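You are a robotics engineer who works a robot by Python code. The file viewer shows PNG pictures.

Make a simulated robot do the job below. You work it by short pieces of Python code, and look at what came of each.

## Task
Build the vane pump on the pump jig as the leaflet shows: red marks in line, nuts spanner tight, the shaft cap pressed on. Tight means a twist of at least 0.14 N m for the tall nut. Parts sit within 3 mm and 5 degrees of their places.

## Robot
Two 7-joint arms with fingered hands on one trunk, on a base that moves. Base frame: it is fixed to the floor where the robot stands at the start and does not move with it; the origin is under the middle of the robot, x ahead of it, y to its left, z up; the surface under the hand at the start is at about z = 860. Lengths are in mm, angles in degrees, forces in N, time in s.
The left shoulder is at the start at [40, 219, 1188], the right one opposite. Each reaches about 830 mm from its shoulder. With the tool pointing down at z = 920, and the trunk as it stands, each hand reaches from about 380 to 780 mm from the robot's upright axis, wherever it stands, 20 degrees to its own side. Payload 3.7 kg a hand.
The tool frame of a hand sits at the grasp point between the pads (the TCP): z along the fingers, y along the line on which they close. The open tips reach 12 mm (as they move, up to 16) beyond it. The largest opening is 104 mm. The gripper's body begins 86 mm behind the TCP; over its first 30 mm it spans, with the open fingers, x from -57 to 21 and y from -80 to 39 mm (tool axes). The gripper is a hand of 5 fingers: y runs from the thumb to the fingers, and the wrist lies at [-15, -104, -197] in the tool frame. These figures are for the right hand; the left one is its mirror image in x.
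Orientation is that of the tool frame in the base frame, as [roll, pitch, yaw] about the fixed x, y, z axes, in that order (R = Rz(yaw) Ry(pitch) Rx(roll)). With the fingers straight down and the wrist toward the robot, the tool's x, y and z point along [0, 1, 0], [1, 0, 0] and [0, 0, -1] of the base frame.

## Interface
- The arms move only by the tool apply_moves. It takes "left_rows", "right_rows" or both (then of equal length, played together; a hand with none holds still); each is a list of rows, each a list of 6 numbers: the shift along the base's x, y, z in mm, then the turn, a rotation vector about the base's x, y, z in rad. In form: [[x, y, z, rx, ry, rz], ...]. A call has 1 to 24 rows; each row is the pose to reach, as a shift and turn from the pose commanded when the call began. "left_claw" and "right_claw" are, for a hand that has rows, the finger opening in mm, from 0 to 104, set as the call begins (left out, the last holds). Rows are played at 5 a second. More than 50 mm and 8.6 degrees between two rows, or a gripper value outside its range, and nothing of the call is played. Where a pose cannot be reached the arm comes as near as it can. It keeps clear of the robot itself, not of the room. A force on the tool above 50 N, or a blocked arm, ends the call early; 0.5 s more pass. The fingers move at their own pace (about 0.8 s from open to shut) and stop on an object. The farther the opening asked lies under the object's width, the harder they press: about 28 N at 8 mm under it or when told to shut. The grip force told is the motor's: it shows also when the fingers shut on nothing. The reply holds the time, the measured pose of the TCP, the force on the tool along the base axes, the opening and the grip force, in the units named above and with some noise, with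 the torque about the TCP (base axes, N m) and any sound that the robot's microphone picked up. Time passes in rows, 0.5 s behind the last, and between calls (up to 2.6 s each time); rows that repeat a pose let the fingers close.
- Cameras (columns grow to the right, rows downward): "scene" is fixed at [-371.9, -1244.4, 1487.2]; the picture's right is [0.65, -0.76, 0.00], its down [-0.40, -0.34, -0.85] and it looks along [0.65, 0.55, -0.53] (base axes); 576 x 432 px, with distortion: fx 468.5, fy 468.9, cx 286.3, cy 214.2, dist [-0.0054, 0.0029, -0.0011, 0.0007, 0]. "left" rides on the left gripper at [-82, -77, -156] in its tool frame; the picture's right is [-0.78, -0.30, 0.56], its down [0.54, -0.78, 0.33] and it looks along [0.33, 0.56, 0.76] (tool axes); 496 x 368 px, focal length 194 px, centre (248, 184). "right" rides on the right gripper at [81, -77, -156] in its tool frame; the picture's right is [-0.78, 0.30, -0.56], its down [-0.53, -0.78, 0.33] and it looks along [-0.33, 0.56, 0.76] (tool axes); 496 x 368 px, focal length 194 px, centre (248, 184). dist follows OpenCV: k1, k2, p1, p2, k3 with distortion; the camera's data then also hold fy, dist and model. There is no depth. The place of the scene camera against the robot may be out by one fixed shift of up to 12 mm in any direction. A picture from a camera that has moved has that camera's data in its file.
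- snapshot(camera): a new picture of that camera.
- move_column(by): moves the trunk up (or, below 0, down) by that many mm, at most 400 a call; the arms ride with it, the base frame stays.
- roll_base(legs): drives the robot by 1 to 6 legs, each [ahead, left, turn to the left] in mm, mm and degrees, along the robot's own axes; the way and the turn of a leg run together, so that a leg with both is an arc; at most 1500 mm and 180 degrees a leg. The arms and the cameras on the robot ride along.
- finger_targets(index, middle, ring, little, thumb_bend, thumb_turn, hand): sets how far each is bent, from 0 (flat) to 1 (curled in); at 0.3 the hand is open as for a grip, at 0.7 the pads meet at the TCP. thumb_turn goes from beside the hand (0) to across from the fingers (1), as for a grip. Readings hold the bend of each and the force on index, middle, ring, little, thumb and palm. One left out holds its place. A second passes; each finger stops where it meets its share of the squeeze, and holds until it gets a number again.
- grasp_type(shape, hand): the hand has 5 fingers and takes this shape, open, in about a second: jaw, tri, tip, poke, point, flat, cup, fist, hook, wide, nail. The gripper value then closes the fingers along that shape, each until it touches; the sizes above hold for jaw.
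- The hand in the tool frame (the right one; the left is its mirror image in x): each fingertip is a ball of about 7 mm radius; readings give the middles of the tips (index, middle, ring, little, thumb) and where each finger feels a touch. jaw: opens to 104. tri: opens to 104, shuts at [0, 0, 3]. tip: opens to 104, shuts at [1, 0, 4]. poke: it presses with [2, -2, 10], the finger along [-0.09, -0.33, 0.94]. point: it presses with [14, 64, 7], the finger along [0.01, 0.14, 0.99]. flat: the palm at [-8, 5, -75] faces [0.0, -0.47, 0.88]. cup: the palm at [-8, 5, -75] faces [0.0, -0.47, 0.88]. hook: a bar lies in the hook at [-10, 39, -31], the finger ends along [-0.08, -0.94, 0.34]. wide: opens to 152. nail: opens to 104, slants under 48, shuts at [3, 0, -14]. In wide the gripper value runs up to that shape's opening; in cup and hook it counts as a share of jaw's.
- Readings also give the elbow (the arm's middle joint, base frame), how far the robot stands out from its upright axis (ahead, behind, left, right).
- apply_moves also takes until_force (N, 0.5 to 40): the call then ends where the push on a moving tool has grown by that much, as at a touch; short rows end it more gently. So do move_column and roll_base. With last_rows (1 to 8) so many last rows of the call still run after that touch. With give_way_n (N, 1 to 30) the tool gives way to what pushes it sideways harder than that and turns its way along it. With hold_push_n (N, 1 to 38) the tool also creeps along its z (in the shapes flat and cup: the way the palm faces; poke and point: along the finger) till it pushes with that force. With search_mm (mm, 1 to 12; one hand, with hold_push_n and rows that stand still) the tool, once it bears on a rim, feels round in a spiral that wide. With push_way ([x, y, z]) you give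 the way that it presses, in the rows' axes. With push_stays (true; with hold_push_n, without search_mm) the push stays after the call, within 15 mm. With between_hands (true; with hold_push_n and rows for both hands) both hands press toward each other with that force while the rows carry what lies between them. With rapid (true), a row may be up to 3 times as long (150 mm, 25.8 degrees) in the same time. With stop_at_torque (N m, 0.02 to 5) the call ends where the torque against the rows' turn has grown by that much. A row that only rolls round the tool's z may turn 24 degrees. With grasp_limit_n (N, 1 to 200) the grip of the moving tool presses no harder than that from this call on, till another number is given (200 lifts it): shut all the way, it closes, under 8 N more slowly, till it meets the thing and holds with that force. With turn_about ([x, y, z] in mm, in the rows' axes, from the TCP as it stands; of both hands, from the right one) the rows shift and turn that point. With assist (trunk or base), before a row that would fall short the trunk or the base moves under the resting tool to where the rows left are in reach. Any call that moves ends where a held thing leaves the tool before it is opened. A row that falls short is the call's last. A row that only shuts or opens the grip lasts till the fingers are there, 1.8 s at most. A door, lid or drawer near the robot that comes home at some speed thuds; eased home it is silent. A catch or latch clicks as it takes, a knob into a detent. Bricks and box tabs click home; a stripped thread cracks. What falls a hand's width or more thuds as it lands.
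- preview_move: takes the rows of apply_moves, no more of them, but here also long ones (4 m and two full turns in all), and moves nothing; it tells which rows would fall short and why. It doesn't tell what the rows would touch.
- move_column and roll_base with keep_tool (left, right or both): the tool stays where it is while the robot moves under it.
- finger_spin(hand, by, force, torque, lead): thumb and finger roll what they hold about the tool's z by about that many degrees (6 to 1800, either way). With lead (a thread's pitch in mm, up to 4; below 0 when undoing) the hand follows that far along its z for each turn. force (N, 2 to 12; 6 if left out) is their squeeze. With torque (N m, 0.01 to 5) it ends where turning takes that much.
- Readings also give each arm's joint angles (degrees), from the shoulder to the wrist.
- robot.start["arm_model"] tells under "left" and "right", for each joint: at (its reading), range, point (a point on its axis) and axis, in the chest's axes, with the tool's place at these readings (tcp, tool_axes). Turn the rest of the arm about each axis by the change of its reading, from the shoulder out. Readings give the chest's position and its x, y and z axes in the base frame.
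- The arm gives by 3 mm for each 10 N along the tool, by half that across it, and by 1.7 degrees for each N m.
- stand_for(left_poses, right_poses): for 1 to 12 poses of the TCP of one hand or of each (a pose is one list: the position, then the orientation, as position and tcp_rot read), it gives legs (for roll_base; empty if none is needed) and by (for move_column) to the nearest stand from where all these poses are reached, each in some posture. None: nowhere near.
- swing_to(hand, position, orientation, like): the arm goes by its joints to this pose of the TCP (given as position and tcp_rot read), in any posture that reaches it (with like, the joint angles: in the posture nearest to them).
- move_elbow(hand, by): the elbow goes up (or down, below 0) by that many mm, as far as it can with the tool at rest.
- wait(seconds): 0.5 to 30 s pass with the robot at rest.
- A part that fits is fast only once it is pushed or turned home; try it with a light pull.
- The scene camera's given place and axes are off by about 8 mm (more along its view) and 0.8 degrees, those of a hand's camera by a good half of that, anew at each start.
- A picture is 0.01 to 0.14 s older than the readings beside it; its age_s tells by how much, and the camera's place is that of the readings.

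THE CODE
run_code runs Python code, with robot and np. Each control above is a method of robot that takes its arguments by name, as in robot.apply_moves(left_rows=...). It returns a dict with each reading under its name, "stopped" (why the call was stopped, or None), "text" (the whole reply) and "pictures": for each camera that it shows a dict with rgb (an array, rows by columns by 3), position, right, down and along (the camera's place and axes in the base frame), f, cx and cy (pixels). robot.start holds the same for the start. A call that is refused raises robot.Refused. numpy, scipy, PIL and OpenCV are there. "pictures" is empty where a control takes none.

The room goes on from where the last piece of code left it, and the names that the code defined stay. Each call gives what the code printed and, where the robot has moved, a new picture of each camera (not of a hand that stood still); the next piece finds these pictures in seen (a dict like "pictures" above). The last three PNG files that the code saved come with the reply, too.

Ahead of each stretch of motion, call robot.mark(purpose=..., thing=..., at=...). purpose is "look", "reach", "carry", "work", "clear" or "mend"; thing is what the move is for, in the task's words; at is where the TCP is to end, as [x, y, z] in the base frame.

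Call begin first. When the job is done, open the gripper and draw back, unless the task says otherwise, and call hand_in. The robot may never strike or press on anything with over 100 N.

Request:
begin()

```text
The code runs in /workdir/runs/start0.
clock: 0.0
left_position: [356.5, -57.5, 1213.4]
left_tcp_rot: [-180.0, 0.0, 90.0]
left_ft_force: [0.9, 0.1, 0.4]
left_wrist_torque: [-0.03, -0.01, -0.04]
left_width: 103.5
left_finger_force: 0.1
left_shape: jaw
left_bend: [0.3, 0.3, 0.3, 0.3, 0.3, 0.97]
left_finger forces: [0.1, 0.1, 0.1, 0.0, 0.0, 0.0]
left_fingertips: [[-5.2, 58.7, 3.0], [10.7, 59.6, 4.1], [28.1, 60.2, 0.2], [43.4, 57.1, -18.9], [-0.4, -59.7, 1.4]]
left_joint angles: [131.6, 9.6, -85.0, 105.4, 95.9, -94.3, 96.3]
left_elbow: [276.7, 253.0, 1398.5]
right_position: [316.6, -424.3, 1169.4]
right_tcp_rot: [180.0, -0.1, 89.9]
right_ft_force: [0.7, 0.1, -0.6]
right_wrist_torque: [-0.03, 0.0, 0.0]
right_width: 103.6
right_finger_force: 0.1
right_shape: jaw
right_bend: [0.3, 0.3, 0.3, 0.3, 0.3, 0.97]
right_finger forces: [0.0, 0.0, 0.0, 0.1, 0.0, 0.0]
right_fingertips: [[5.7, 57.8, 2.8], [-10.6, 58.4, 3.2], [-28.6, 58.6, -1.0], [-43.1, 57.1, -17.9], [0.7, -58.6, 1.4]]
right_joint angles: [65.5, 109.7, -32.7, 122.2, 103.3, -78.7, 20.7]
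right_elbow: [-41.8, -522.2, 1243.0]
trunk travel left (down, up): [-425.0, 46.0]
robot x, y, heading: [-3.0, 0.8, 0.1]
stands out: [432.0, 327.0, 304.0, 595.0]
chest position: [0.6, -1.3, 1187.7]
chest axes: [[1.0, 0.0, -0.0006], [0.0, 1.0, 0.0022], [0.0006, -0.0022, 1.0]]
at 0 s; pictures: scene, right, left
```

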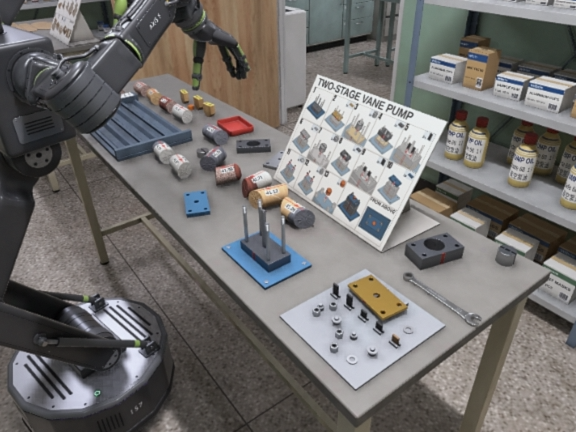

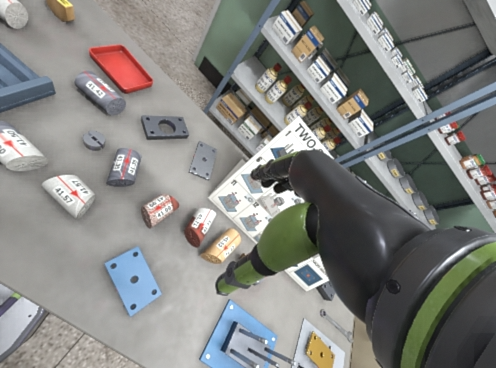

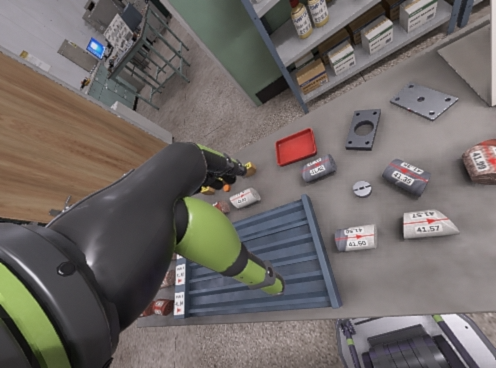

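```python
from PIL import Image
import cv2, json
print(robot.start.keys())
P=robot.start['pictures']
for k,v in P.items():
    print(k,{a:(b if a!='rgb' else b.shape) for a,b in v.items()})
def crop(img,box,s,name):
    x0,y0,x1,y1=box
    c=img[y0:y1,x0:x1]
    c=cv2.resize(c,None,fx=s,fy=s,interpolation=cv2.INTER_CUBIC)
    Image.fromarray(c).save(name)
crop(P['scene']['rgb'],(260,60,460,260),6,'a.png')
crop(P['scene']['rgb'],(200,180,540,400),4,'b.png')
crop(P['scene']['rgb'],(60,60,330,240),4,'c.png')
print(robot.start['arm_model'])
print([a for a in dir(robot) if not a.startswith('_')])
```

```text
dict_keys(['stopped', 'text', 'clock', 'left_position', 'left_tcp_rot', 'left_ft_force', 'left_wrist_torque', 'left_width', 'left_finger_force', 'left_shape', 'left_bend', 'left_finger forces', 'left_fingertips', 'left_joint angles', 'left_elbow', 'right_position', 'right_tcp_rot', 'right_ft_force', 'right_wrist_torque', 'right_width', 'right_finger_force', 'right_shape', 'right_bend', 'right_finger forces', 'right_fingertips', 'right_joint angles', 'right_elbow', 'trunk travel left (down, up)', 'robot x, y, heading', 'stands out', 'chest position', 'chest axes', 'pictures', 'arm_model'])
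scene {'position': array([ -371.9, -1244.4,  1487.2]), 'right': array([ 0.6486, -0.7611,  0.    ]), 'down': array([-0.4024, -0.3429, -0.8488]), 'along': array([ 0.6461,  0.5506, -0.5286]), 'f': 468.5, 'cx': 286.3, 'cy': 214.2, 'fy': 468.9, 'dist': array([-0.0054,  0.0029, -0.0011,  0.0007,  0.    ]), 'model': 'radial', 'age_s': 0.031, 'rgb': (432, 576, 3)}
right {'position': array([ 239.1, -343.7, 1323.4]), 'right': array([ 0.2967, -0.7776,  0.5544]), 'down': array([-0.7774, -0.5337, -0.3326]), 'along': array([ 0.5546, -0.3323, -0.7629]), 'f': 193.5, 'cx': 248.0, 'cy': 184.0, 'age_s': 0.036, 'rgb': (368, 496, 3)}
left {'position': array([ 279.6, -140.4, 1369.2]), 'right': array([-0.2966, -0.7759, -0.5568]), 'down': array([-0.7765,  0.5354, -0.3323]), 'along': array([ 0.5559,  0.3338, -0.7613]), 'f': 193.5, 'cx': 248.0, 'cy': 184.0, 'age_s': 0.018, 'rgb': (368, 496, 3)}
{'left': {'at': [131.63, 9.58, -85.01, 105.4, 95.94, -94.26, 96.3], 'range': [[-66.0, 170.0], [-23.0, 147.0], [-147.0, 147.0], [2.0, 144.0], [-164.0, 164.0], [-115.0, 115.0], [-172.0, 172.0]], 'point': [[39.3, 153.2, 0.3], [39.3, 221.7, 0.1], [109.3, 237.7, 62.5], [274.2, 255.3, 211.5], [276.4, 160.5, 224.8], [250.1, -36.9, 224.2], [283.3, -37.1, 180.3]], 'axis': [[0.0, -1.0, 0.0022], [-0.6648, 0.0016, 0.747], [-0.7366, -0.1678, -0.6552], [0.6731, -0.0873, -0.7344], [0.1319, 0.9913, 0.0031], [-0.7934, 0.1075, -0.5991], [-0.6023, 0.0027, 0.7982]], 'slides': [False, False, False, False, False, False, False], 'tcp': [354.7, -52.6, 27.0], 'tool_axes': [[-0.0001, 1.0, -0.0035], [1.0, 0.0001, 0.0006], [0.0006, -0.0035, -1.0]]}, 'right': {'at': [65.45, 109.67, -32.67, 122.15, 103.28, -78.69, 20.72], 'range': [[-66.0, 170.0], [-23.0, 147.0], [-147.0, 147.0], [2.0, 144.0], [-164.0, 164.0], [-115.0, 115.0], [-172.0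, 172.0]], 'point': [[39.3, -148.0, 0.9], [39.3, -216.6, 1.1], [10.1, -306.1, 14.6], [-41.7, -518.8, 57.1], [41.5, -504.0, 102.4], [210.7, -434.7, 181.1], [243.9, -434.8, 137.2]], 'axis': [[0.0, -1.0, 0.0022], [-0.4149, -0.002, -0.9099], [-0.3063, -0.9413, 0.1417], [-0.4973, 0.2851, 0.8194], [0.8502, 0.3481, 0.3949], [0.2823, -0.9347, 0.2162], [0.6024, -0.0026, -0.7982]], 'slides': [False, False, False, False, False, False, False], 'tcp': [315.3, -420.3, -16.1], 'tool_axes': [[0.0001, 1.0, -0.0032], [1.0, -0.0001, 0.0008], [0.0008, -0.0032, -1.0]]}}
['Refused', 'start']
at 0 s; pictures: a.png, b.png, c.png
```

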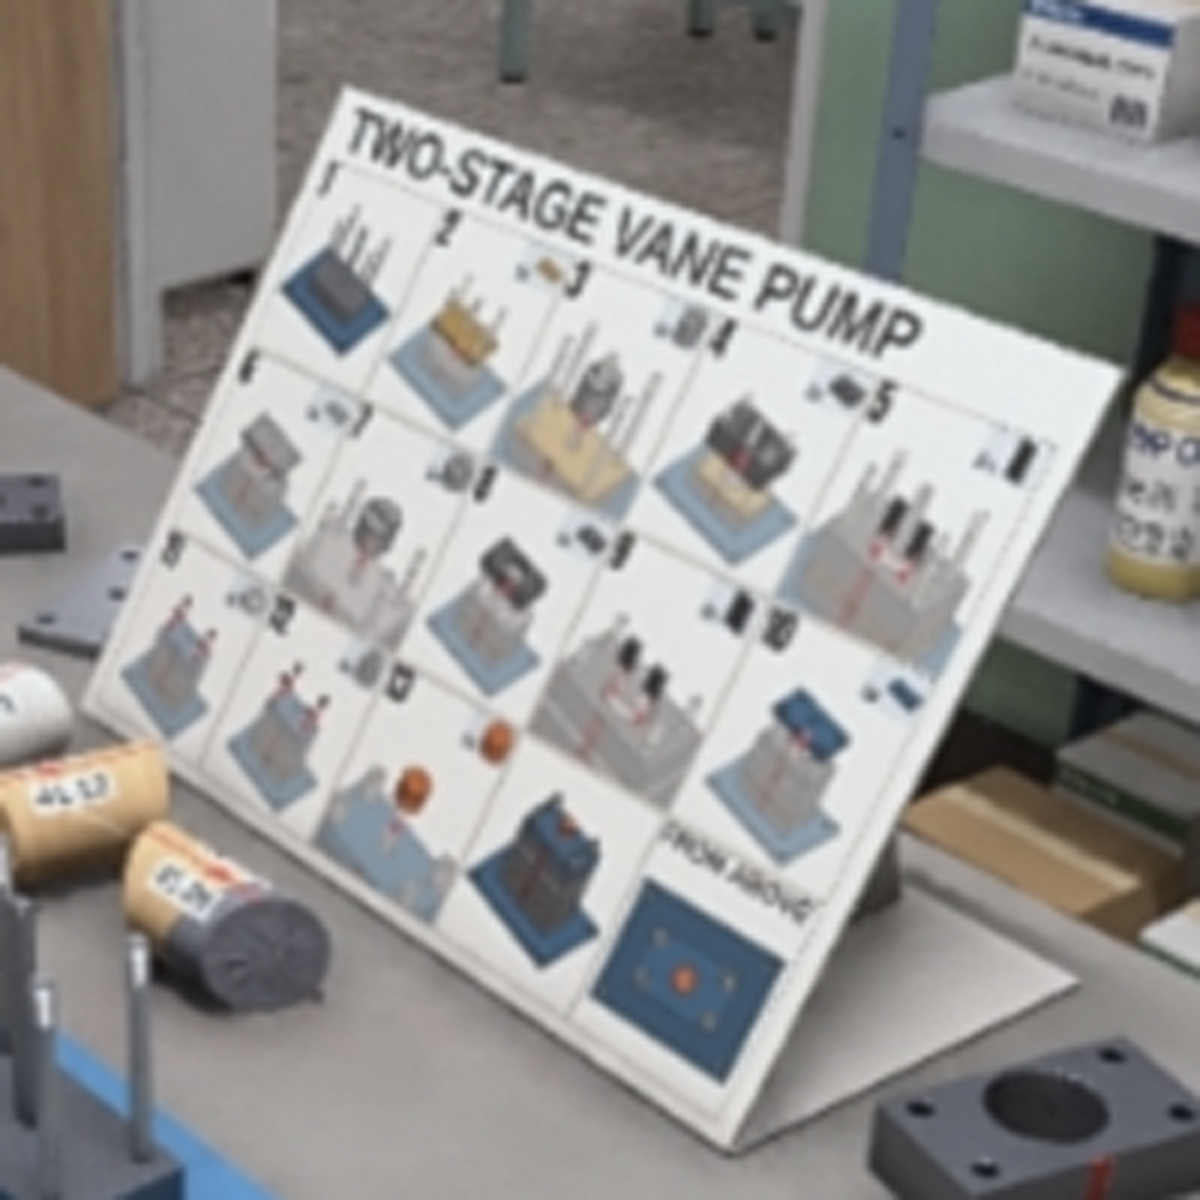

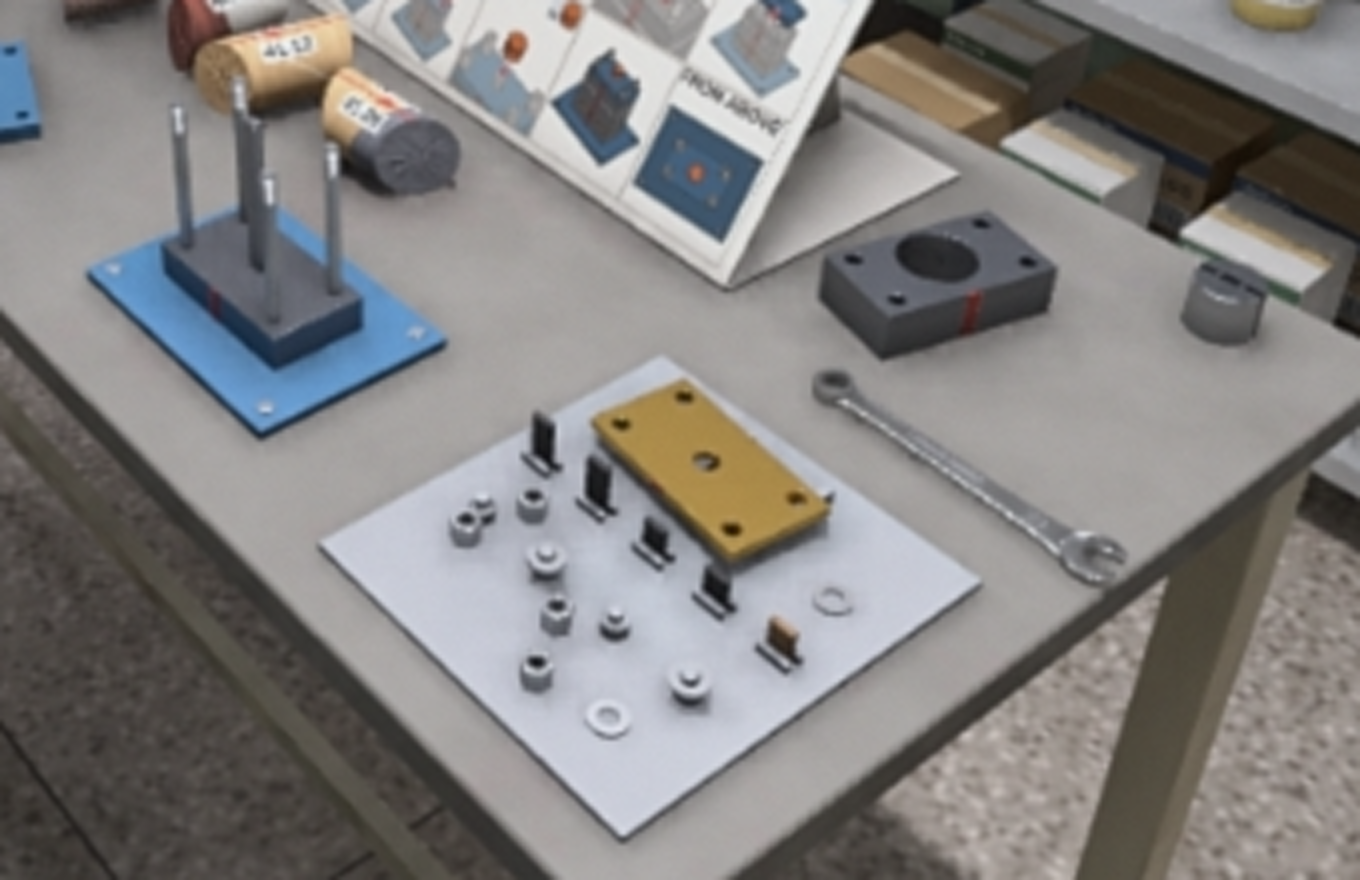

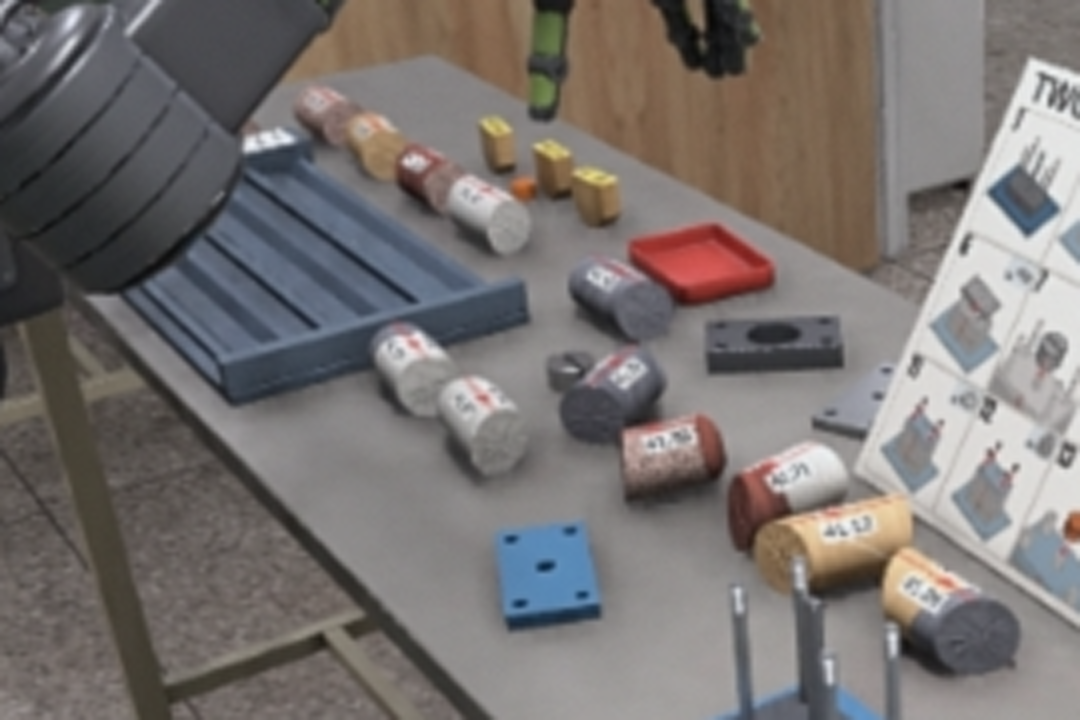

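```python
import time
def snap(cam):
    r=robot.snapshot(camera=cam)
    return r['pictures'][cam]
def avg(cam,n=8):
    ps=[snap(cam) for _ in range(n)]
    p=dict(ps[-1]); 
    p['rgbf']=np.mean([q['rgb'].astype(np.float32) for q in ps],axis=0)
    p['rgb']=np.clip(p['rgbf']+0.5,0,255).astype(np.uint8)
    for k in ['position','right','down','along']:
        p[k]=np.mean([q[k] for q in ps],axis=0)
    return p
t=time.time()
S0=avg('scene',12); R0=avg('right',8); L0=avg('left',8)
print(time.time()-t)
def ray(p,u,v):
    fx=p['f']; fy=p.get('fy',fx)
    if 'dist' in p:
        K=np.array([[fx,0,p['cx']],[0,fy,p['cy']],[0,0,1]])
        x,y=cv2.undistortPoints(np.array([[[u,v]]],float),K,np.array(p['dist'],float))[0,0]
    else:
        x=(u-p['cx'])/fx; y=(v-p['cy'])/fy
    d=x*np.array(p['right'])+y*np.array(p['down'])+np.array(p['along'])
    return d/np.linalg.norm(d)
def onz(p,u,v,z):
    d=ray(p,u,v); o=np.array(p['position'])
    return o+d*(z-o[2])/d[2]
def proj(p,X):
    X=np.atleast_2d(np.array(X,float))-np.array(p['position'])
    c=np.stack([X@p['right'],X@p['down'],X@p['along']],1)
    x=c[:,0]/c[:,2]; y=c[:,1]/c[:,2]
    fx=p['f']; fy=p.get('fy',fx)
    if 'dist' in p:
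        k1,k2,p1,p2,k3=p['dist']; r2=x*x+y*y; g=1+k1*r2+k2*r2**2+k3*r2**3
        x,y=x*g+2*p1*x*y+p2*(r2+2*x*x), y*g+p1*(r2+2*y*y)+2*p2*x*y
    return np.stack([x*fx+p['cx'],y*fy+p['cy']],1)
def zoom(p,box,s,name,grid=10,sharp=0.0,pts=None,gamma=1.0):
    img=p['rgb'] if isinstance(p,dict) else p
    x0,y0,x1,y1=[int(b) for b in box]
    x0=max(x0,0);y0=max(y0,0);x1=min(x1,img.shape[1]);y1=min(y1,img.shape[0])
    c=img[y0:y1,x0:x1].astype(np.float32)
    if gamma!=1: c=255*(c/255)**gamma
    c=cv2.resize(c,None,fx=s,fy=s,interpolation=cv2.INTER_LANCZOS4)
    if sharp: c=c+sharp*(c-cv2.GaussianBlur(c,(0,0),s*0.9))
    c=np.ascontiguousarray(np.clip(c,0,255).astype(np.uint8))
    if grid:
        for u in range((x0//grid+1)*grid,x1,grid):
            X=int((u-x0+0.5)*s); cv2.line(c,(X,0),(X,8),(255,255,0),1); cv2.putText(c,str(u),(X-12,20),0,0.38,(255,255,0),1)
        for v in range((y0//grid+1)*grid,y1,grid):
            Y=int((v-y0+0.5)*s); cv2.line(c,(0,Y),(8,Y),(255,255,0),1); cv2.putText(c,str(v),(10,Y+4),0,0.38,(255,255,0),1)
    if pts is not None:
        for (u,v) in pts:
            X=int(round((u-x0+0.5)*s-0.5));Y=int(round((v-y0+0.5)*s-0.5))
            cv2.drawMarker(c,(X,Y),(0,255,0),cv2.MARKER_CROSS,7,1)
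    Image.fromarray(c).save(name)
    return c
# rectify leaflet
src=np.float32([[317.2,74],[446.5,121.5],[381,251.5],[273,178.5]])
W,H=1400,1100
M=cv2.getPerspectiveTransform(src,np.float32([[0,0],[W,0],[W,H],[0,H]]))
f=S0['rgbf']; f=f+1.0*(f-cv2.GaussianBlur(f,(0,0),0.9))
w=cv2.warpPerspective(f,M,(W,H),flags=cv2.INTER_LANCZOS4)
Image.fromarray(np.clip(w,0,255).astype(np.uint8)).save('a.png')
zoom(S0,(270,260,450,395),7,'b.png',sharp=0.8)
zoom(R0,(80,100,400,368),4,'c.png',sharp=0.5,grid=20)
```

```text
13.09246563911438
at 0 s; pictures: a.png, b.png, c.png
```

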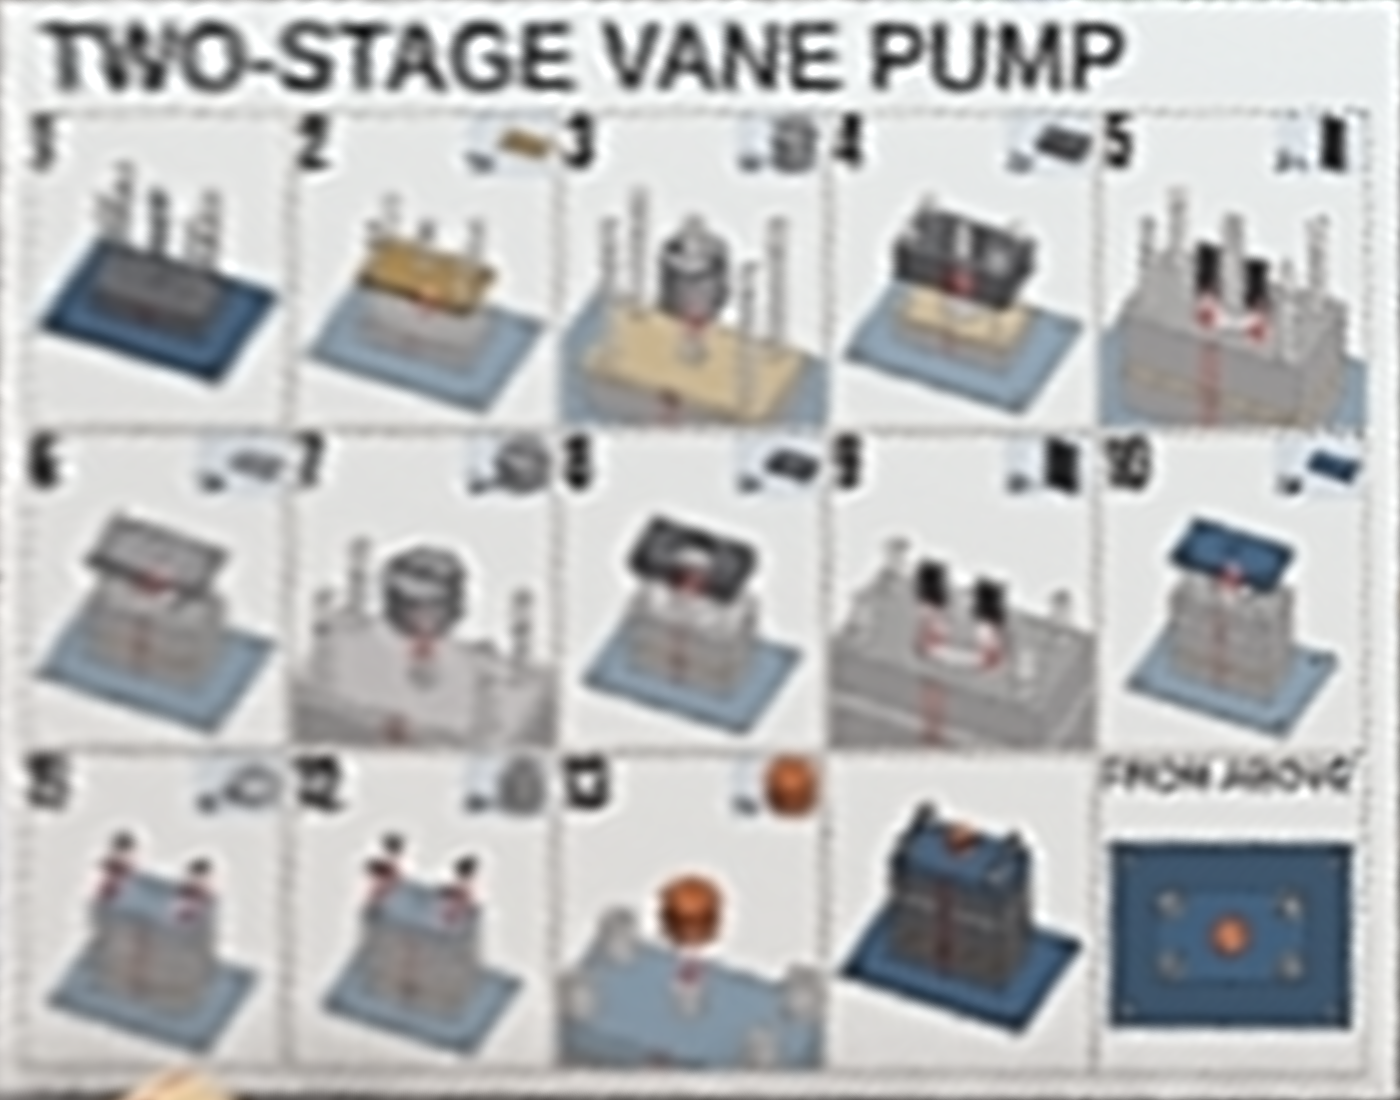

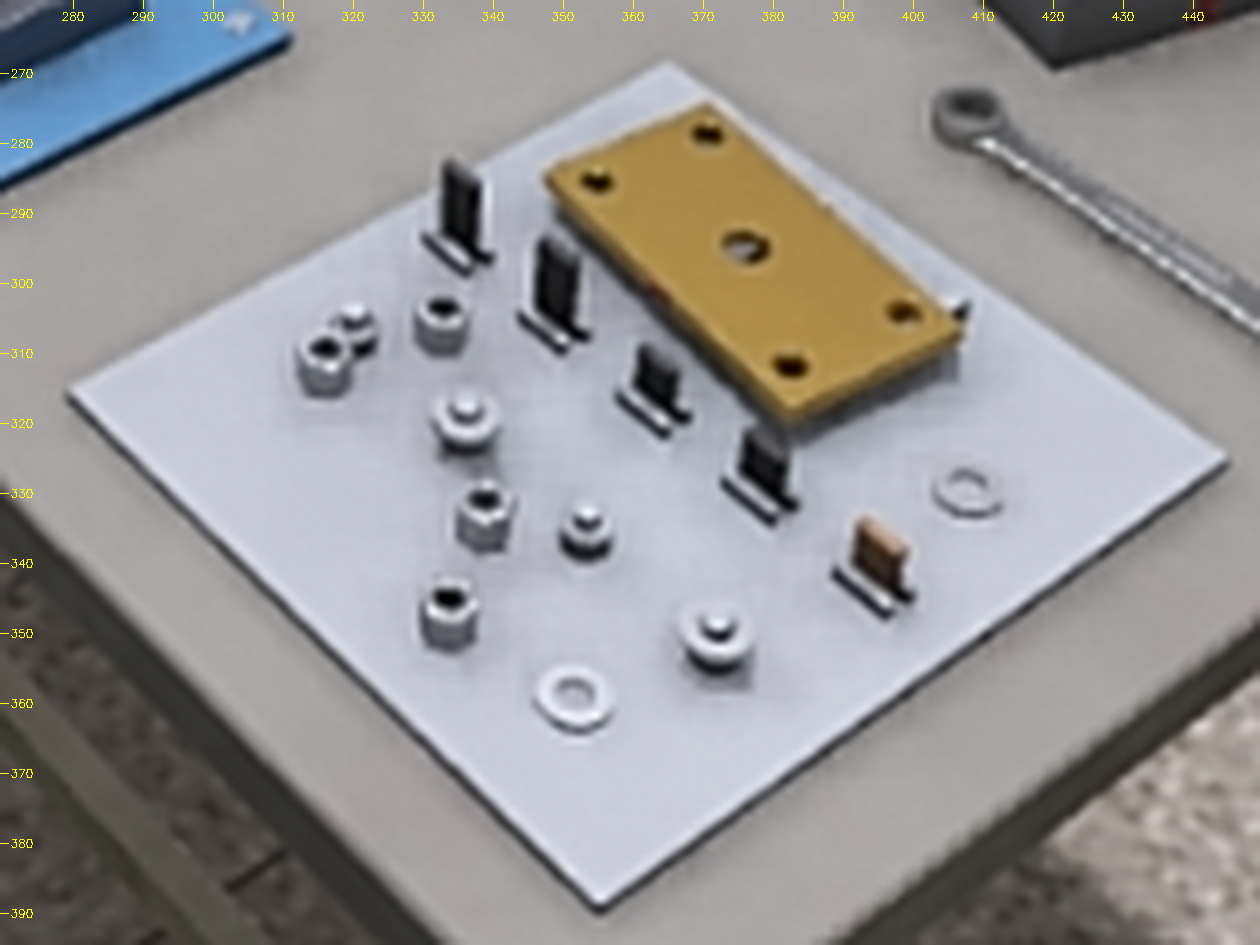

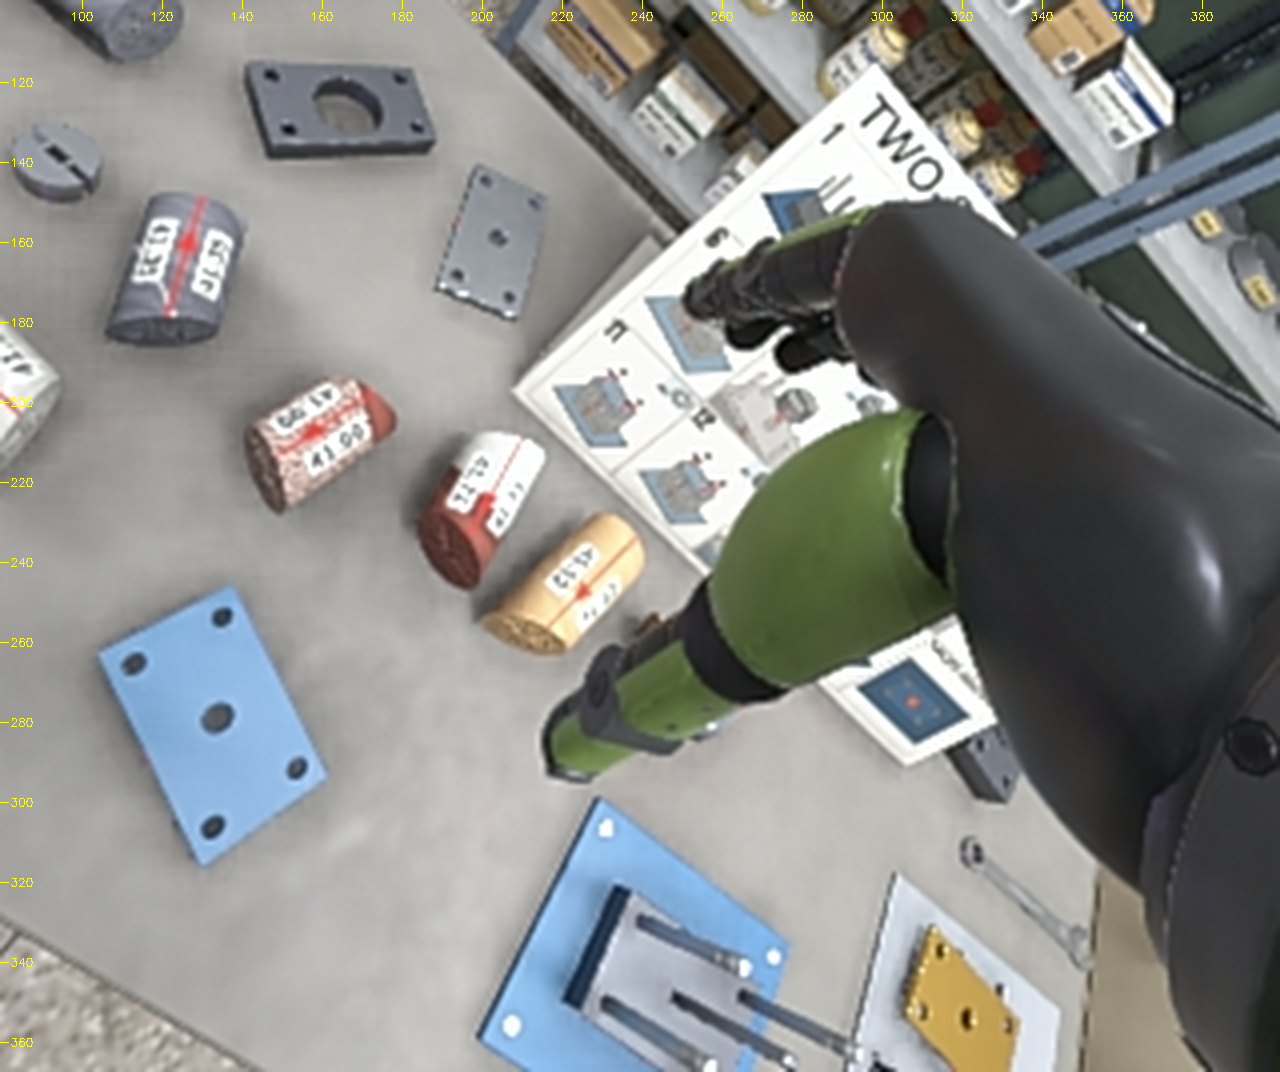

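```python
zoom(S0,(210,185,325,295),10,'a.png',sharp=0.6)
zoom(S0,(395,220,545,340),8,'b.png',sharp=0.6)
zoom(L0,(190,70,496,280),4,'c.png',sharp=0.5,grid=20)
for n,(u,v) in dict(jigc1=(221.5,248.5),jigc2=(265.5,288.5),jigc3=(311.5,265.5),mat1=(279.5,316),mat2=(355,389),mat3=(444.5,325),mat4=(365,268.5),rotorT=(506,260),ringT=(435,256),sp1=(407.5,277),sp2=(473,320),tab1=(356,421),tab2=(550,271),cap=(191,108)).items():
    print(n,onz(S0,u,v,860).round(1))
for n,(u,v) in dict(ringS=(165,128),mid=(204,159),rotS=(94,140),blue=(134,280),jig1=(229,299),jig2=(276,335),jig3=(199.5,358),mat4=(303.5,318)).items():
    print(n,onz(R0,u,v,860).round(1))
for n,(u,v) in dict(ringS=(364,130),mid=(423,100),rotS=(362,189),cap=(227,187)).items():
    print(n,onz(L0,u,v,860).round(1))
```

```text
jigc1 [ 187.5 -574.6  860. ]
jigc2 [ 151.5 -743.1  860. ]
jigc3 [ 270.9 -767.9  860. ]
mat1 [ 111.2 -815.9  860. ]
mat2 [   66.4 -1013.8   860. ]
mat3 [  290.1 -1061.9   860. ]
mat4 [ 336.8 -861.2  860. ]
rotorT [  562.  -1080.4   860. ]
ringT [ 474.9 -955.5  860. ]
sp1 [ 370.1 -944.   860. ]
sp2 [  336.5 -1096.8   860. ]
tab1 [   20.  -1046.1   860. ]
tab2 [  583.5 -1164.7   860. ]
cap [756.5 215.8 860. ]
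ringS [ 573.3 -263.9  860. ]
mid [ 560.9 -391.1  860. ]
rotS [ 442.5 -176.2  860. ]
blue [ 236.9 -395.   860. ]
jig1 [ 268.1 -605.4  860. ]
jig2 [ 234.6 -767.3  860. ]
jig3 [ 154.7 -581.9  860. ]
mat4 [ 295.4 -857.5  860. ]
ringS [ 581.8 -283.   860. ]
mid [ 563.5 -413.2  860. ]
rotS [ 447.1 -191.2  860. ]
cap [695.1 167.1 860. ]
at 0 s; pictures: a.png, b.png, c.png
```

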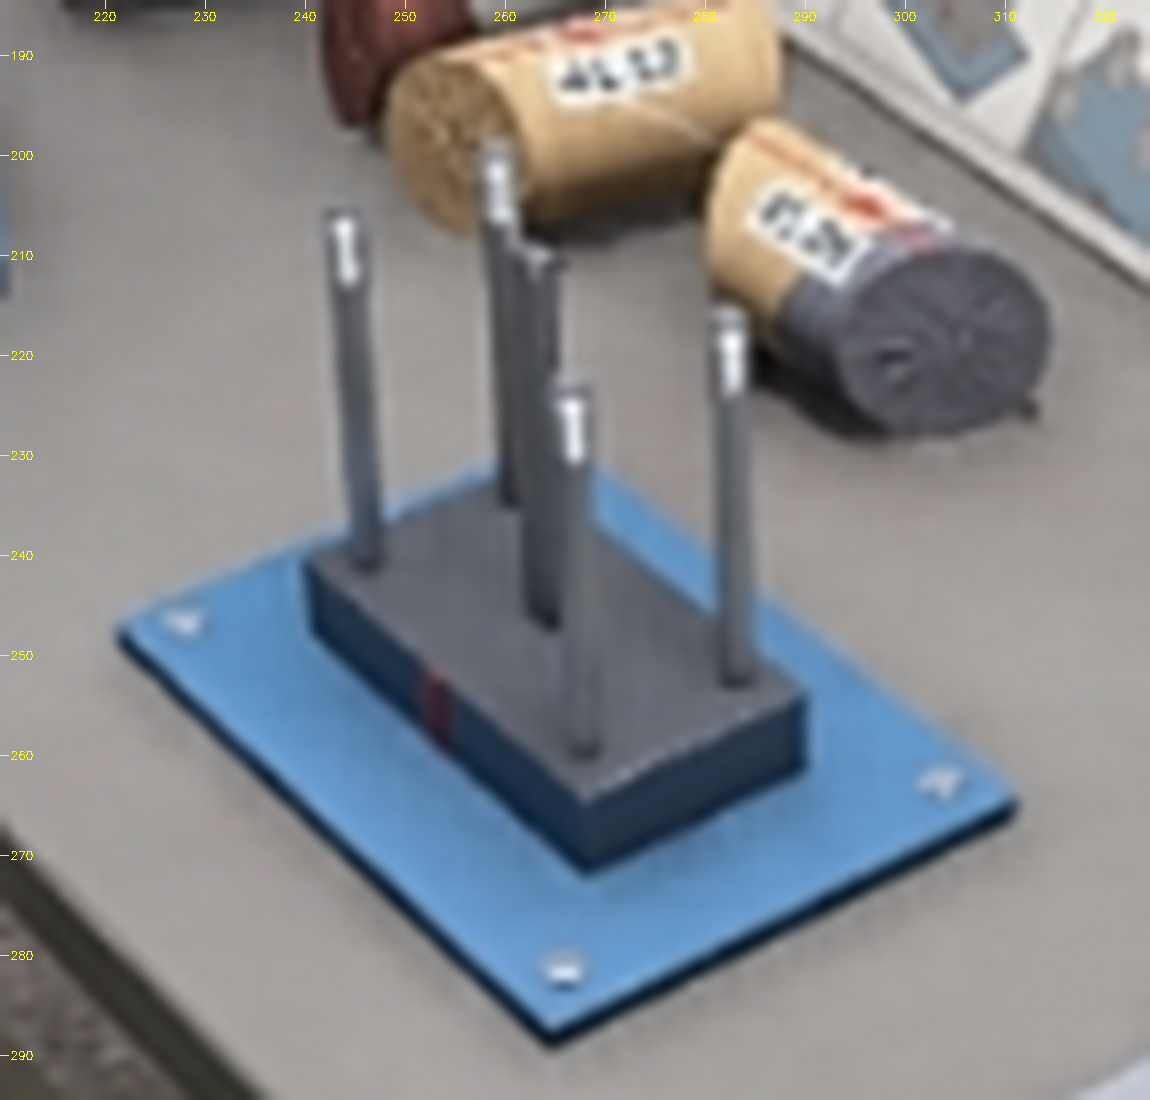

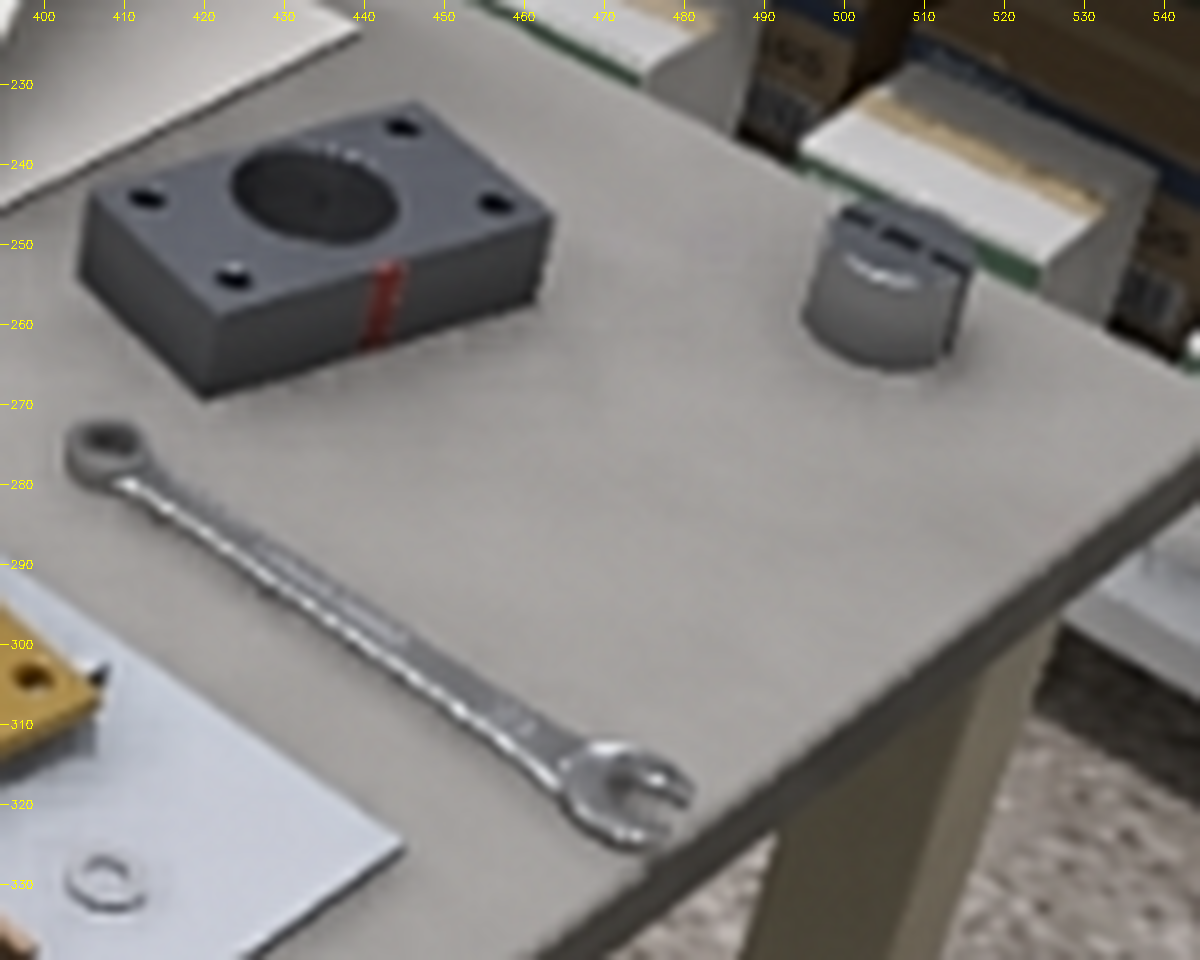

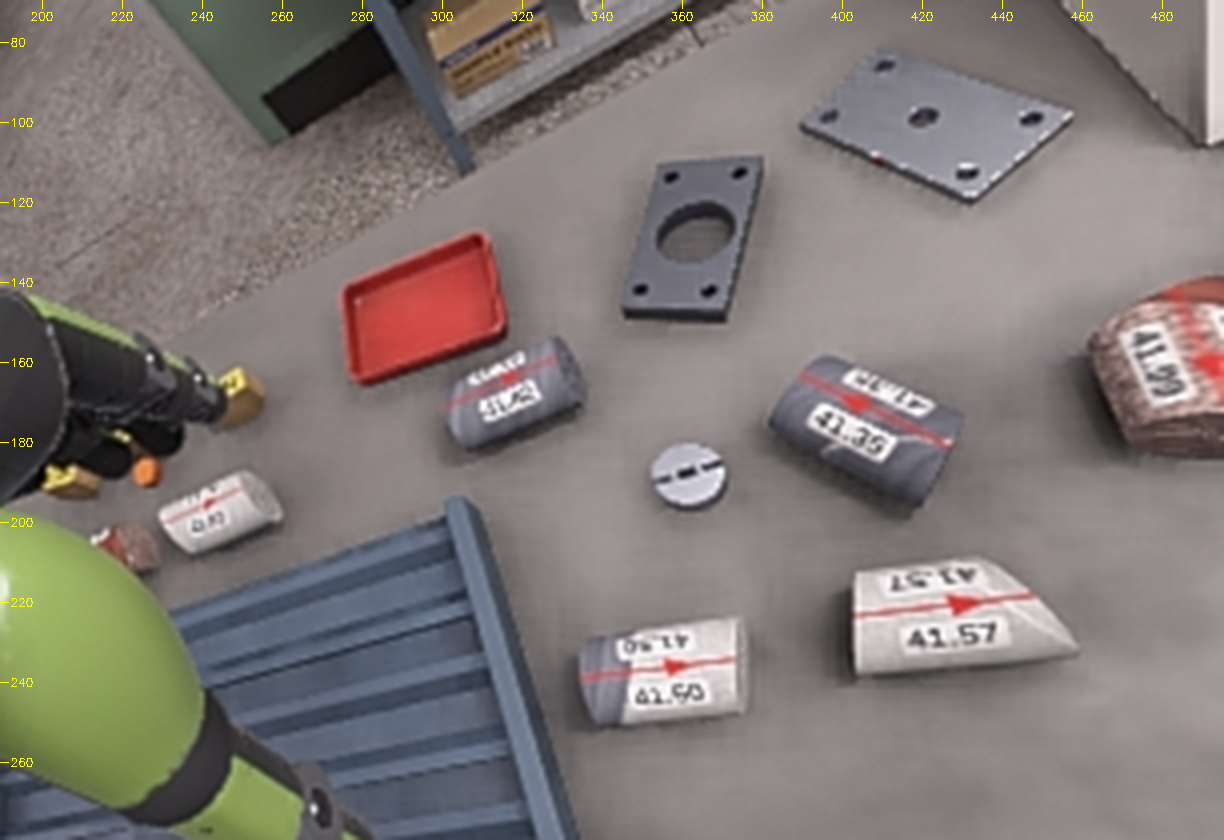

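```python
from scipy.optimize import least_squares
from scipy.spatial.transform import Rotation as Rot
np.set_printoptions(suppress=True,precision=2,linewidth=160)
def zp(x0,y0,s,pts): return np.array([[x0+X/s-0.5,y0+Y/s-0.5] for X,Y in pts])
def Rz(d):
    c,s=np.cos(np.radians(d)),np.sin(np.radians(d)); return np.array([[c,-s,0],[s,c,0],[0,0,1.]])
obs=zp(210,185,10,[(118,628),(552,1030),(1017,798),(303,562),(588,797),(808,695),(310,632),(588,878),(806,768),(368,566),(585,750),(737,680),(512,502),(545,620),(343,210),(571,380),(729,312),(496,148),(537,256),(552,1050)])
def jigpts(x):
    cx,cy,yaw,A,B,t,a,b,h,sa,sb,H,Hs=x
    L=[(-A,B,t),(-A,-B,t),(A,-B,t),(-a,b,h),(-a,-b,h),(a,-b,h),(-a,b,t),(-a,-b,t),(a,-b,t),(-sa,sb,h),(-sa,-sb,h),(sa,-sb,h),(sa,sb,h),(0,0,h),(-sa,sb,H),(-sa,-sb,H),(sa,-sb,H),(sa,sb,H),(0,0,Hs),(-A,-B,0)]
    return np.array(L)@Rz(yaw).T+[cx,cy,860]
r=least_squares(lambda x:(proj(S0,jigpts(x))-obs).ravel(),[211,-671,-12,60,85,4,30,52,24,20,40,110,110])
print(r.x,np.abs(r.fun).max(),r.fun.std())
# ring tall
obs=zp(395,220,8,[(88,196),(217,316),(556,215),(416,100),(76,272),(204,402),(540,298),(146,200),(233,278),(496,203),(403,126),(315,196)])
def rp(x):
    cx,cy,yaw,a,b,h,sa,sb,e,e2=x
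    L=[(a,b,h),(-a,b,h),(-a,-b,h),(a,-b,h),(a,b,0),(-a,b,0),(-a,-b,0),(sa,sb,h),(-sa,sb,h),(-sa,-sb,h),(sa,-sb,h),(e,e2,h)]
    return np.array(L)@Rz(yaw).T+[cx,cy,860]
r=least_squares(lambda x:(proj(S0,rp(x))-obs).ravel(),[475,-955,80,30,52,24,20,40,0,0])
print('ringT',r.x,np.abs(r.fun).max(),r.fun.std())
# brass
obs=zp(270,260,7,[(543,175),(787,408),(968,327),(708,100),(597,181),(790,366),(904,313),(708,134),(745,247)])
def bp(x,h):
    cx,cy,yaw,a,b,sa,sb=x
    L=[(-a,b,h),(-a,-b,h),(a,-b,h),(a,b,h),(-sa,sb,h),(-sa,-sb,h),(sa,-sb,h),(sa,sb,h),(0,0,h)]
    return np.array(L)@Rz(yaw).T+[cx,cy,860]
for h in (5,15,25):
    r=least_squares(lambda x:(proj(S0,bp(x,h))-obs).ravel(),[270,-940,-12,30,52,20,40])
    print('brass',h,r.x,np.abs(r.fun).max(),r.fun.std())
for k in robot.start:
    if k not in('pictures','arm_model','text'): print(k,robot.start[k])
```

```text
[ 225.44 -672.6   -11.99   60.61   86.11    7.19   28.7    53.82   29.62   19.8    41.51  122.09  122.97] 0.8896279092787722 0.35857780448920806
ringT [ 473.63 -950.28   63.62   29.63   56.06   28.45   19.41   43.72    3.3    -0.42] 0.5012737018088842 0.27871126167927746
brass 5 [ 275.12 -925.61  -19.66   31.18   55.34   20.24   43.2 ] 0.599750415150254 0.2649509158405404
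brass 15 [ 264.72 -930.73  -19.66   30.68   54.45   19.91   42.51] 0.5997504999666603 0.2649509158494479
brass 25 [ 254.32 -935.85  -19.66   30.18   53.56   19.59   41.81] 0.5997505871748672 0.26495091584759045
stopped None
clock 0.0
left_position [356.5, -57.5, 1213.4]
left_tcp_rot [-180.0, 0.0, 90.0]
left_ft_force [0.9, 0.1, 0.4]
left_wrist_torque [-0.03, -0.01, -0.04]
left_width 103.5
left_finger_force 0.1
left_shape jaw
left_bend [0.3, 0.3, 0.3, 0.3, 0.3, 0.97]
left_finger forces [0.1, 0.1, 0.1, 0.0, 0.0, 0.0]
left_fingertips [[-5.2, 58.7, 3.0], [10.7, 59.6, 4.1], [28.1, 60.2, 0.2], [43.4, 57.1, -18.9], [-0.4, -59.7, 1.4]]
left_joint angles [131.6, 9.6, -85.0, 105.4, 95.9, -94.3, 96.3]
left_elbow [276.7, 253.0, 1398.5]
right_position [316.6, -424.3, 1169.4]
right_tcp_rot [180.0, -0.1, 89.9]
right_ft_force [0.7, 0.1, -0.6]
right_wrist_torque [-0.03, 0.0, 0.0]
right_width 103.6
right_finger_force 0.1
right_shape jaw
right_bend [0.3, 0.3, 0.3, 0.3, 0.3, 0.97]
right_finger forces [0.0, 0.0, 0.0, 0.1, 0.0, 0.0]
right_fingertips [[5.7, 57.8, 2.8], [-10.6, 58.4, 3.2], [-28.6, 58.6, -1.0], [-43.1, 57.1, -17.9], [0.7, -58.6, 1.4]]
right_joint angles [65.5, 109.7, -32.7, 122.2, 103.3, -78.7, 20.7]
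right_elbow [-41.8, -522.2, 1243.0]
trunk travel left (down, up) [-425.0, 46.0]
robot x, y, heading [-3.0, 0.8, 0.1]
stands out [432.0, 327.0, 304.0, 595.0]
chest position [0.6, -1.3, 1187.7]
chest axes [[1.0, 0.0, -0.0006], [0.0, 1.0, 0.0022], [0.0006, -0.0022, 1.0]]
at 0 s; pictures: none, as the robot has not moved
```

```python
J0=np.array([225.,-672.]); TA=Rz(-12)[:2,:2]
def tab(a,b): return J0+TA@[a,b]
def pose(x,y,z,yaw): return [float(x),float(y),float(z),180,0,float(yaw)]
# tool yaw 90 <-> fingers toward +x ; fingers toward heading h: yaw=90+h
jigp=[pose(225,-672,1010,78),pose(225,-672,900,78)]
sets={'brass':[pose(265,-931,875,70)],'rotorT':[pose(562,-1080,875,60)],'ringT':[pose(474,-950,875,154-0)],'nuts':[pose(140,-930,870,78)]}
for k,v in sets.items():
    r=robot.stand_for(right_poses=jigp+v); print(k,r['text'] if r else r)
r=robot.stand_for(right_poses=jigp+sum(sets.values(),[])); print(r)
```

```text
brass legs: [[0.0, -225.0, 0.0]]
by: 0.0
rotorT legs: [[-75.0, -675.0, 0.0], [0.0, 0.0, 15.0]]
by: 0.0
ringT legs: [[-75.0, -675.0, 0.0], [0.0, 0.0, 15.0]]
by: 0.0
nuts legs: [[0.0, -225.0, 0.0]]
by: 0.0
{'stopped': None, 'text': 'legs: [[-75.0, -525.0, 0.0], [0.0, 0.0, 15.0]]\nby: -300.0', 'legs': [[-75.0, -525.0, 0.0], [0.0, 0.0, 15.0]], 'by': -300.0, 'pictures': {}}
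at 0 s; pictures: scene
```

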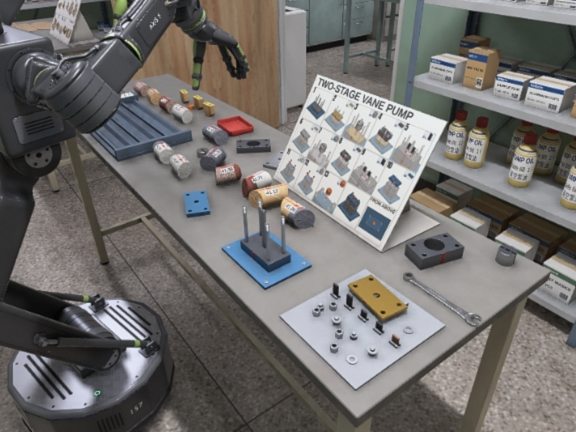

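```python
AM=robot.start['arm_model']
def fk(hand,q,full=False):
    m=AM[hand]; R=np.eye(3); t=np.zeros(3); pts=[];axs=[]
    for i in range(7):
        ax=np.array(m['axis'][i]); ax=ax/np.linalg.norm(ax); p=np.array(m['point'][i])
        pts.append(R@p+t); axs.append(R@ax)
        Ri=Rot.from_rotvec(ax*np.radians(q[i]-m['at'][i])).as_matrix()
        t=t+R@(p-Ri@p); R=R@Ri
    P=R@np.array(m['tcp'])+t; Rt=R@np.array(m['tool_axes']).T
    return (P,Rt,np.array(pts),np.array(axs)) if full else (P,Rt)
def rpy(o): return Rot.from_euler('xyz',o,degrees=True).as_matrix()
def ik(hand,P,Rt,q0,iters=80,center=0.02):
    rg=np.array(AM[hand]['range']); lo,hi=rg[:,0]+2,rg[:,1]-2; mid=rg.mean(1); half=(hi-lo)/2
    q=np.clip(np.array(q0,float),lo,hi)
    for it in range(iters):
        p,R,pts,axs=fk(hand,q,True)
        e=np.r_[P-p,200*Rot.from_matrix(Rt@R.T).as_rotvec()]
        Jm=np.vstack([np.cross(axs,p-pts).T,200*axs.T])*np.pi/180
        act=np.ones(7)
        for _ in range(3):
            Ja=Jm*act
            Ji=Ja.T@np.linalg.inv(Ja@Ja.T+0.02*np.eye(6))
            g=-center*((q-mid)/half)**5*half*(it<iters-10)
            dq=Ji@e+(np.eye(7)-Ji@Ja)@(g*act)
            s=np.abs(dq).max(); 
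            if s>12: dq*=12/s
            bad=((q+dq<lo)&(q<=lo+1e-6))|((q+dq>hi)&(q>=hi-1e-6))
            if not bad.any(): break
            act[bad]=0
        q=np.clip(q+dq,lo,hi)
    p,R=fk(hand,q)
    err=np.linalg.norm(np.r_[P-p,200*Rot.from_matrix(Rt@R.T).as_rotvec()])
    return q,err,np.min(np.minimum(q-rg[:,0],rg[:,1]-q))
def tochest(stand,P,Rt):
    x,y,h,z=stand; R=Rz(h)
    return R.T@(np.array(P)-[x,y,z]),R.T@Rt
def down(yaw): return rpy([180,0,yaw])
qR=np.array(AM['right']['at']); qL=np.array(AM['left']['at'])
def reach(hand,stand,P,yaw,q0=None):
    p,R=tochest(stand,P,down(yaw))
    return ik(hand,p,R,q0 if q0 is not None else (qR if hand=='right' else qL),iters=50,center=0.1)
t=time.time()
for a,b,z in [(-400,0,1188),(-400,0,1090),(-400,0,990),(-370,0,1090),(-370,-60,1090)]:
    st=(*tab(a,b),-12,z); print('stand',a,b,z)
    for n,P,yaws in [('jigLo',(225,-672,895),(18,48,78,108,138,168,198)),('jigHi',(225,-672,1030),(18,48,78,108,138,168,198)),('brass',(265,-931,875),(70,)),('rotorT',(562,-1080,875),(20,50,80,110,140)),('ringT',(474,-950,875),(154,)),('nuts',(140,-930,870),(18,48,78,108))]:
        s=''
        for yw in yaws:
            q,e,mg=reach('right',st,P,yw); s+=' %d:%s'%(yw,('m%d'%mg if e<1 else 'X%d'%e))
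        print('  ',n,s)
print(time.time()-t)
```

```text
stand -400 0 1188
   jigLo  18:m10 48:m10 78:m17 108:m21 138:m27 168:m39 198:m36
   jigHi  18:m19 48:m21 78:m21 108:m19 138:m25 168:m36 198:m29
   brass  70:m30
   rotorT  20:X87 50:X71 80:X77 110:X108 140:X120
   ringT  154:X48
   nuts  18:m3 48:m7 78:m8 108:m15
stand -400 0 1090
   jigLo  18:m16 48:m19 78:m20 108:m18 138:m24 168:m36 198:m31
   jigHi  18:m15 48:m20 78:m27 108:m24 138:m30 168:m34 198:m22
   brass  70:m26
   rotorT  20:X76 50:X59 80:X60 110:X93 140:X127
   ringT  154:X37
   nuts  18:m6 48:X1 78:m2 108:m10
stand -400 0 990
   jigLo  18:m17 48:m21 78:m24 108:m22 138:m27 168:m36 198:m25
   jigHi  18:m6 48:m15 78:m23 108:m30 138:m32 168:m26 198:m14
   brass  70:m26
   rotorT  20:X74 50:X61 80:X58 110:X92 140:X129
   ringT  154:X38
   nuts  18:m6 48:m3 78:m4 108:m12
stand -370 0 1090
   jigLo  18:m11 48:m19 78:m15 108:m13 138:m18 168:m29 198:m33
   jigHi  18:m17 48:m21 78:m22 108:m19 138:m24 168:m35 198:m24
   brass  70:m19
   rotorT  20:X53 50:X34 80:X34 110:X67 140:X103
   ringT  154:X14
   nuts  18:m2 48:X23 78:X19 108:m4
stand -370 -60 1090
   jigLo  18:m8 48:m17 78:m23 108:m20 138:m24 168:m34 198:m35
   jigHi  18:m11 48:m20 78:m27 108:m26 138:m30 168:m37 198:m26
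   brass  70:m19
   rotorT  20:X53 50:X29 80:X31 110:X49 140:X93
   ringT  154:X10
   nuts  18:m5 48:X19 78:X27 108:X6
4.782624959945679
at 0 s; pictures: none, as the robot has not moved
```

```python
def multi(items,name,cols=3):
    ims=[zoom(p,b,s,'_t.png',sharp=0.4,pts=(it[3] if len(it)>3 else None)) for it in items for p,b,s in [it[:3]]]
    h=max(i.shape[0] for i in ims); w=max(i.shape[1] for i in ims)
    rows=(len(ims)+cols-1)//cols
    o=np.zeros((rows*h,cols*w,3),np.uint8)
    for k,i in enumerate(ims): o[(k//cols)*h:(k//cols)*h+i.shape[0],(k%cols)*w:(k%cols)*w+i.shape[1]]=i
    import os; os.remove('_t.png')
    Image.fromarray(o).save(name)
multi([(S0,(175,180,225,230),9),(S0,(230,125,280,175),9),(S0,(180,130,230,180),9),(R0,(100,240,175,320),6),(R0,(135,105,195,150),7),(R0,(175,135,225,185),9)],'a.png')
multi([(L0,(335,100,395,160),8),(L0,(385,70,465,130),6),(L0,(345,172,380,205),13),(L0,(200,160,260,215),8),(R0,(75,122,115,160),12),(S0,(165,85,225,125),8)],'b.png')
```

```text
at 0 s; pictures: a.png, b.png
```

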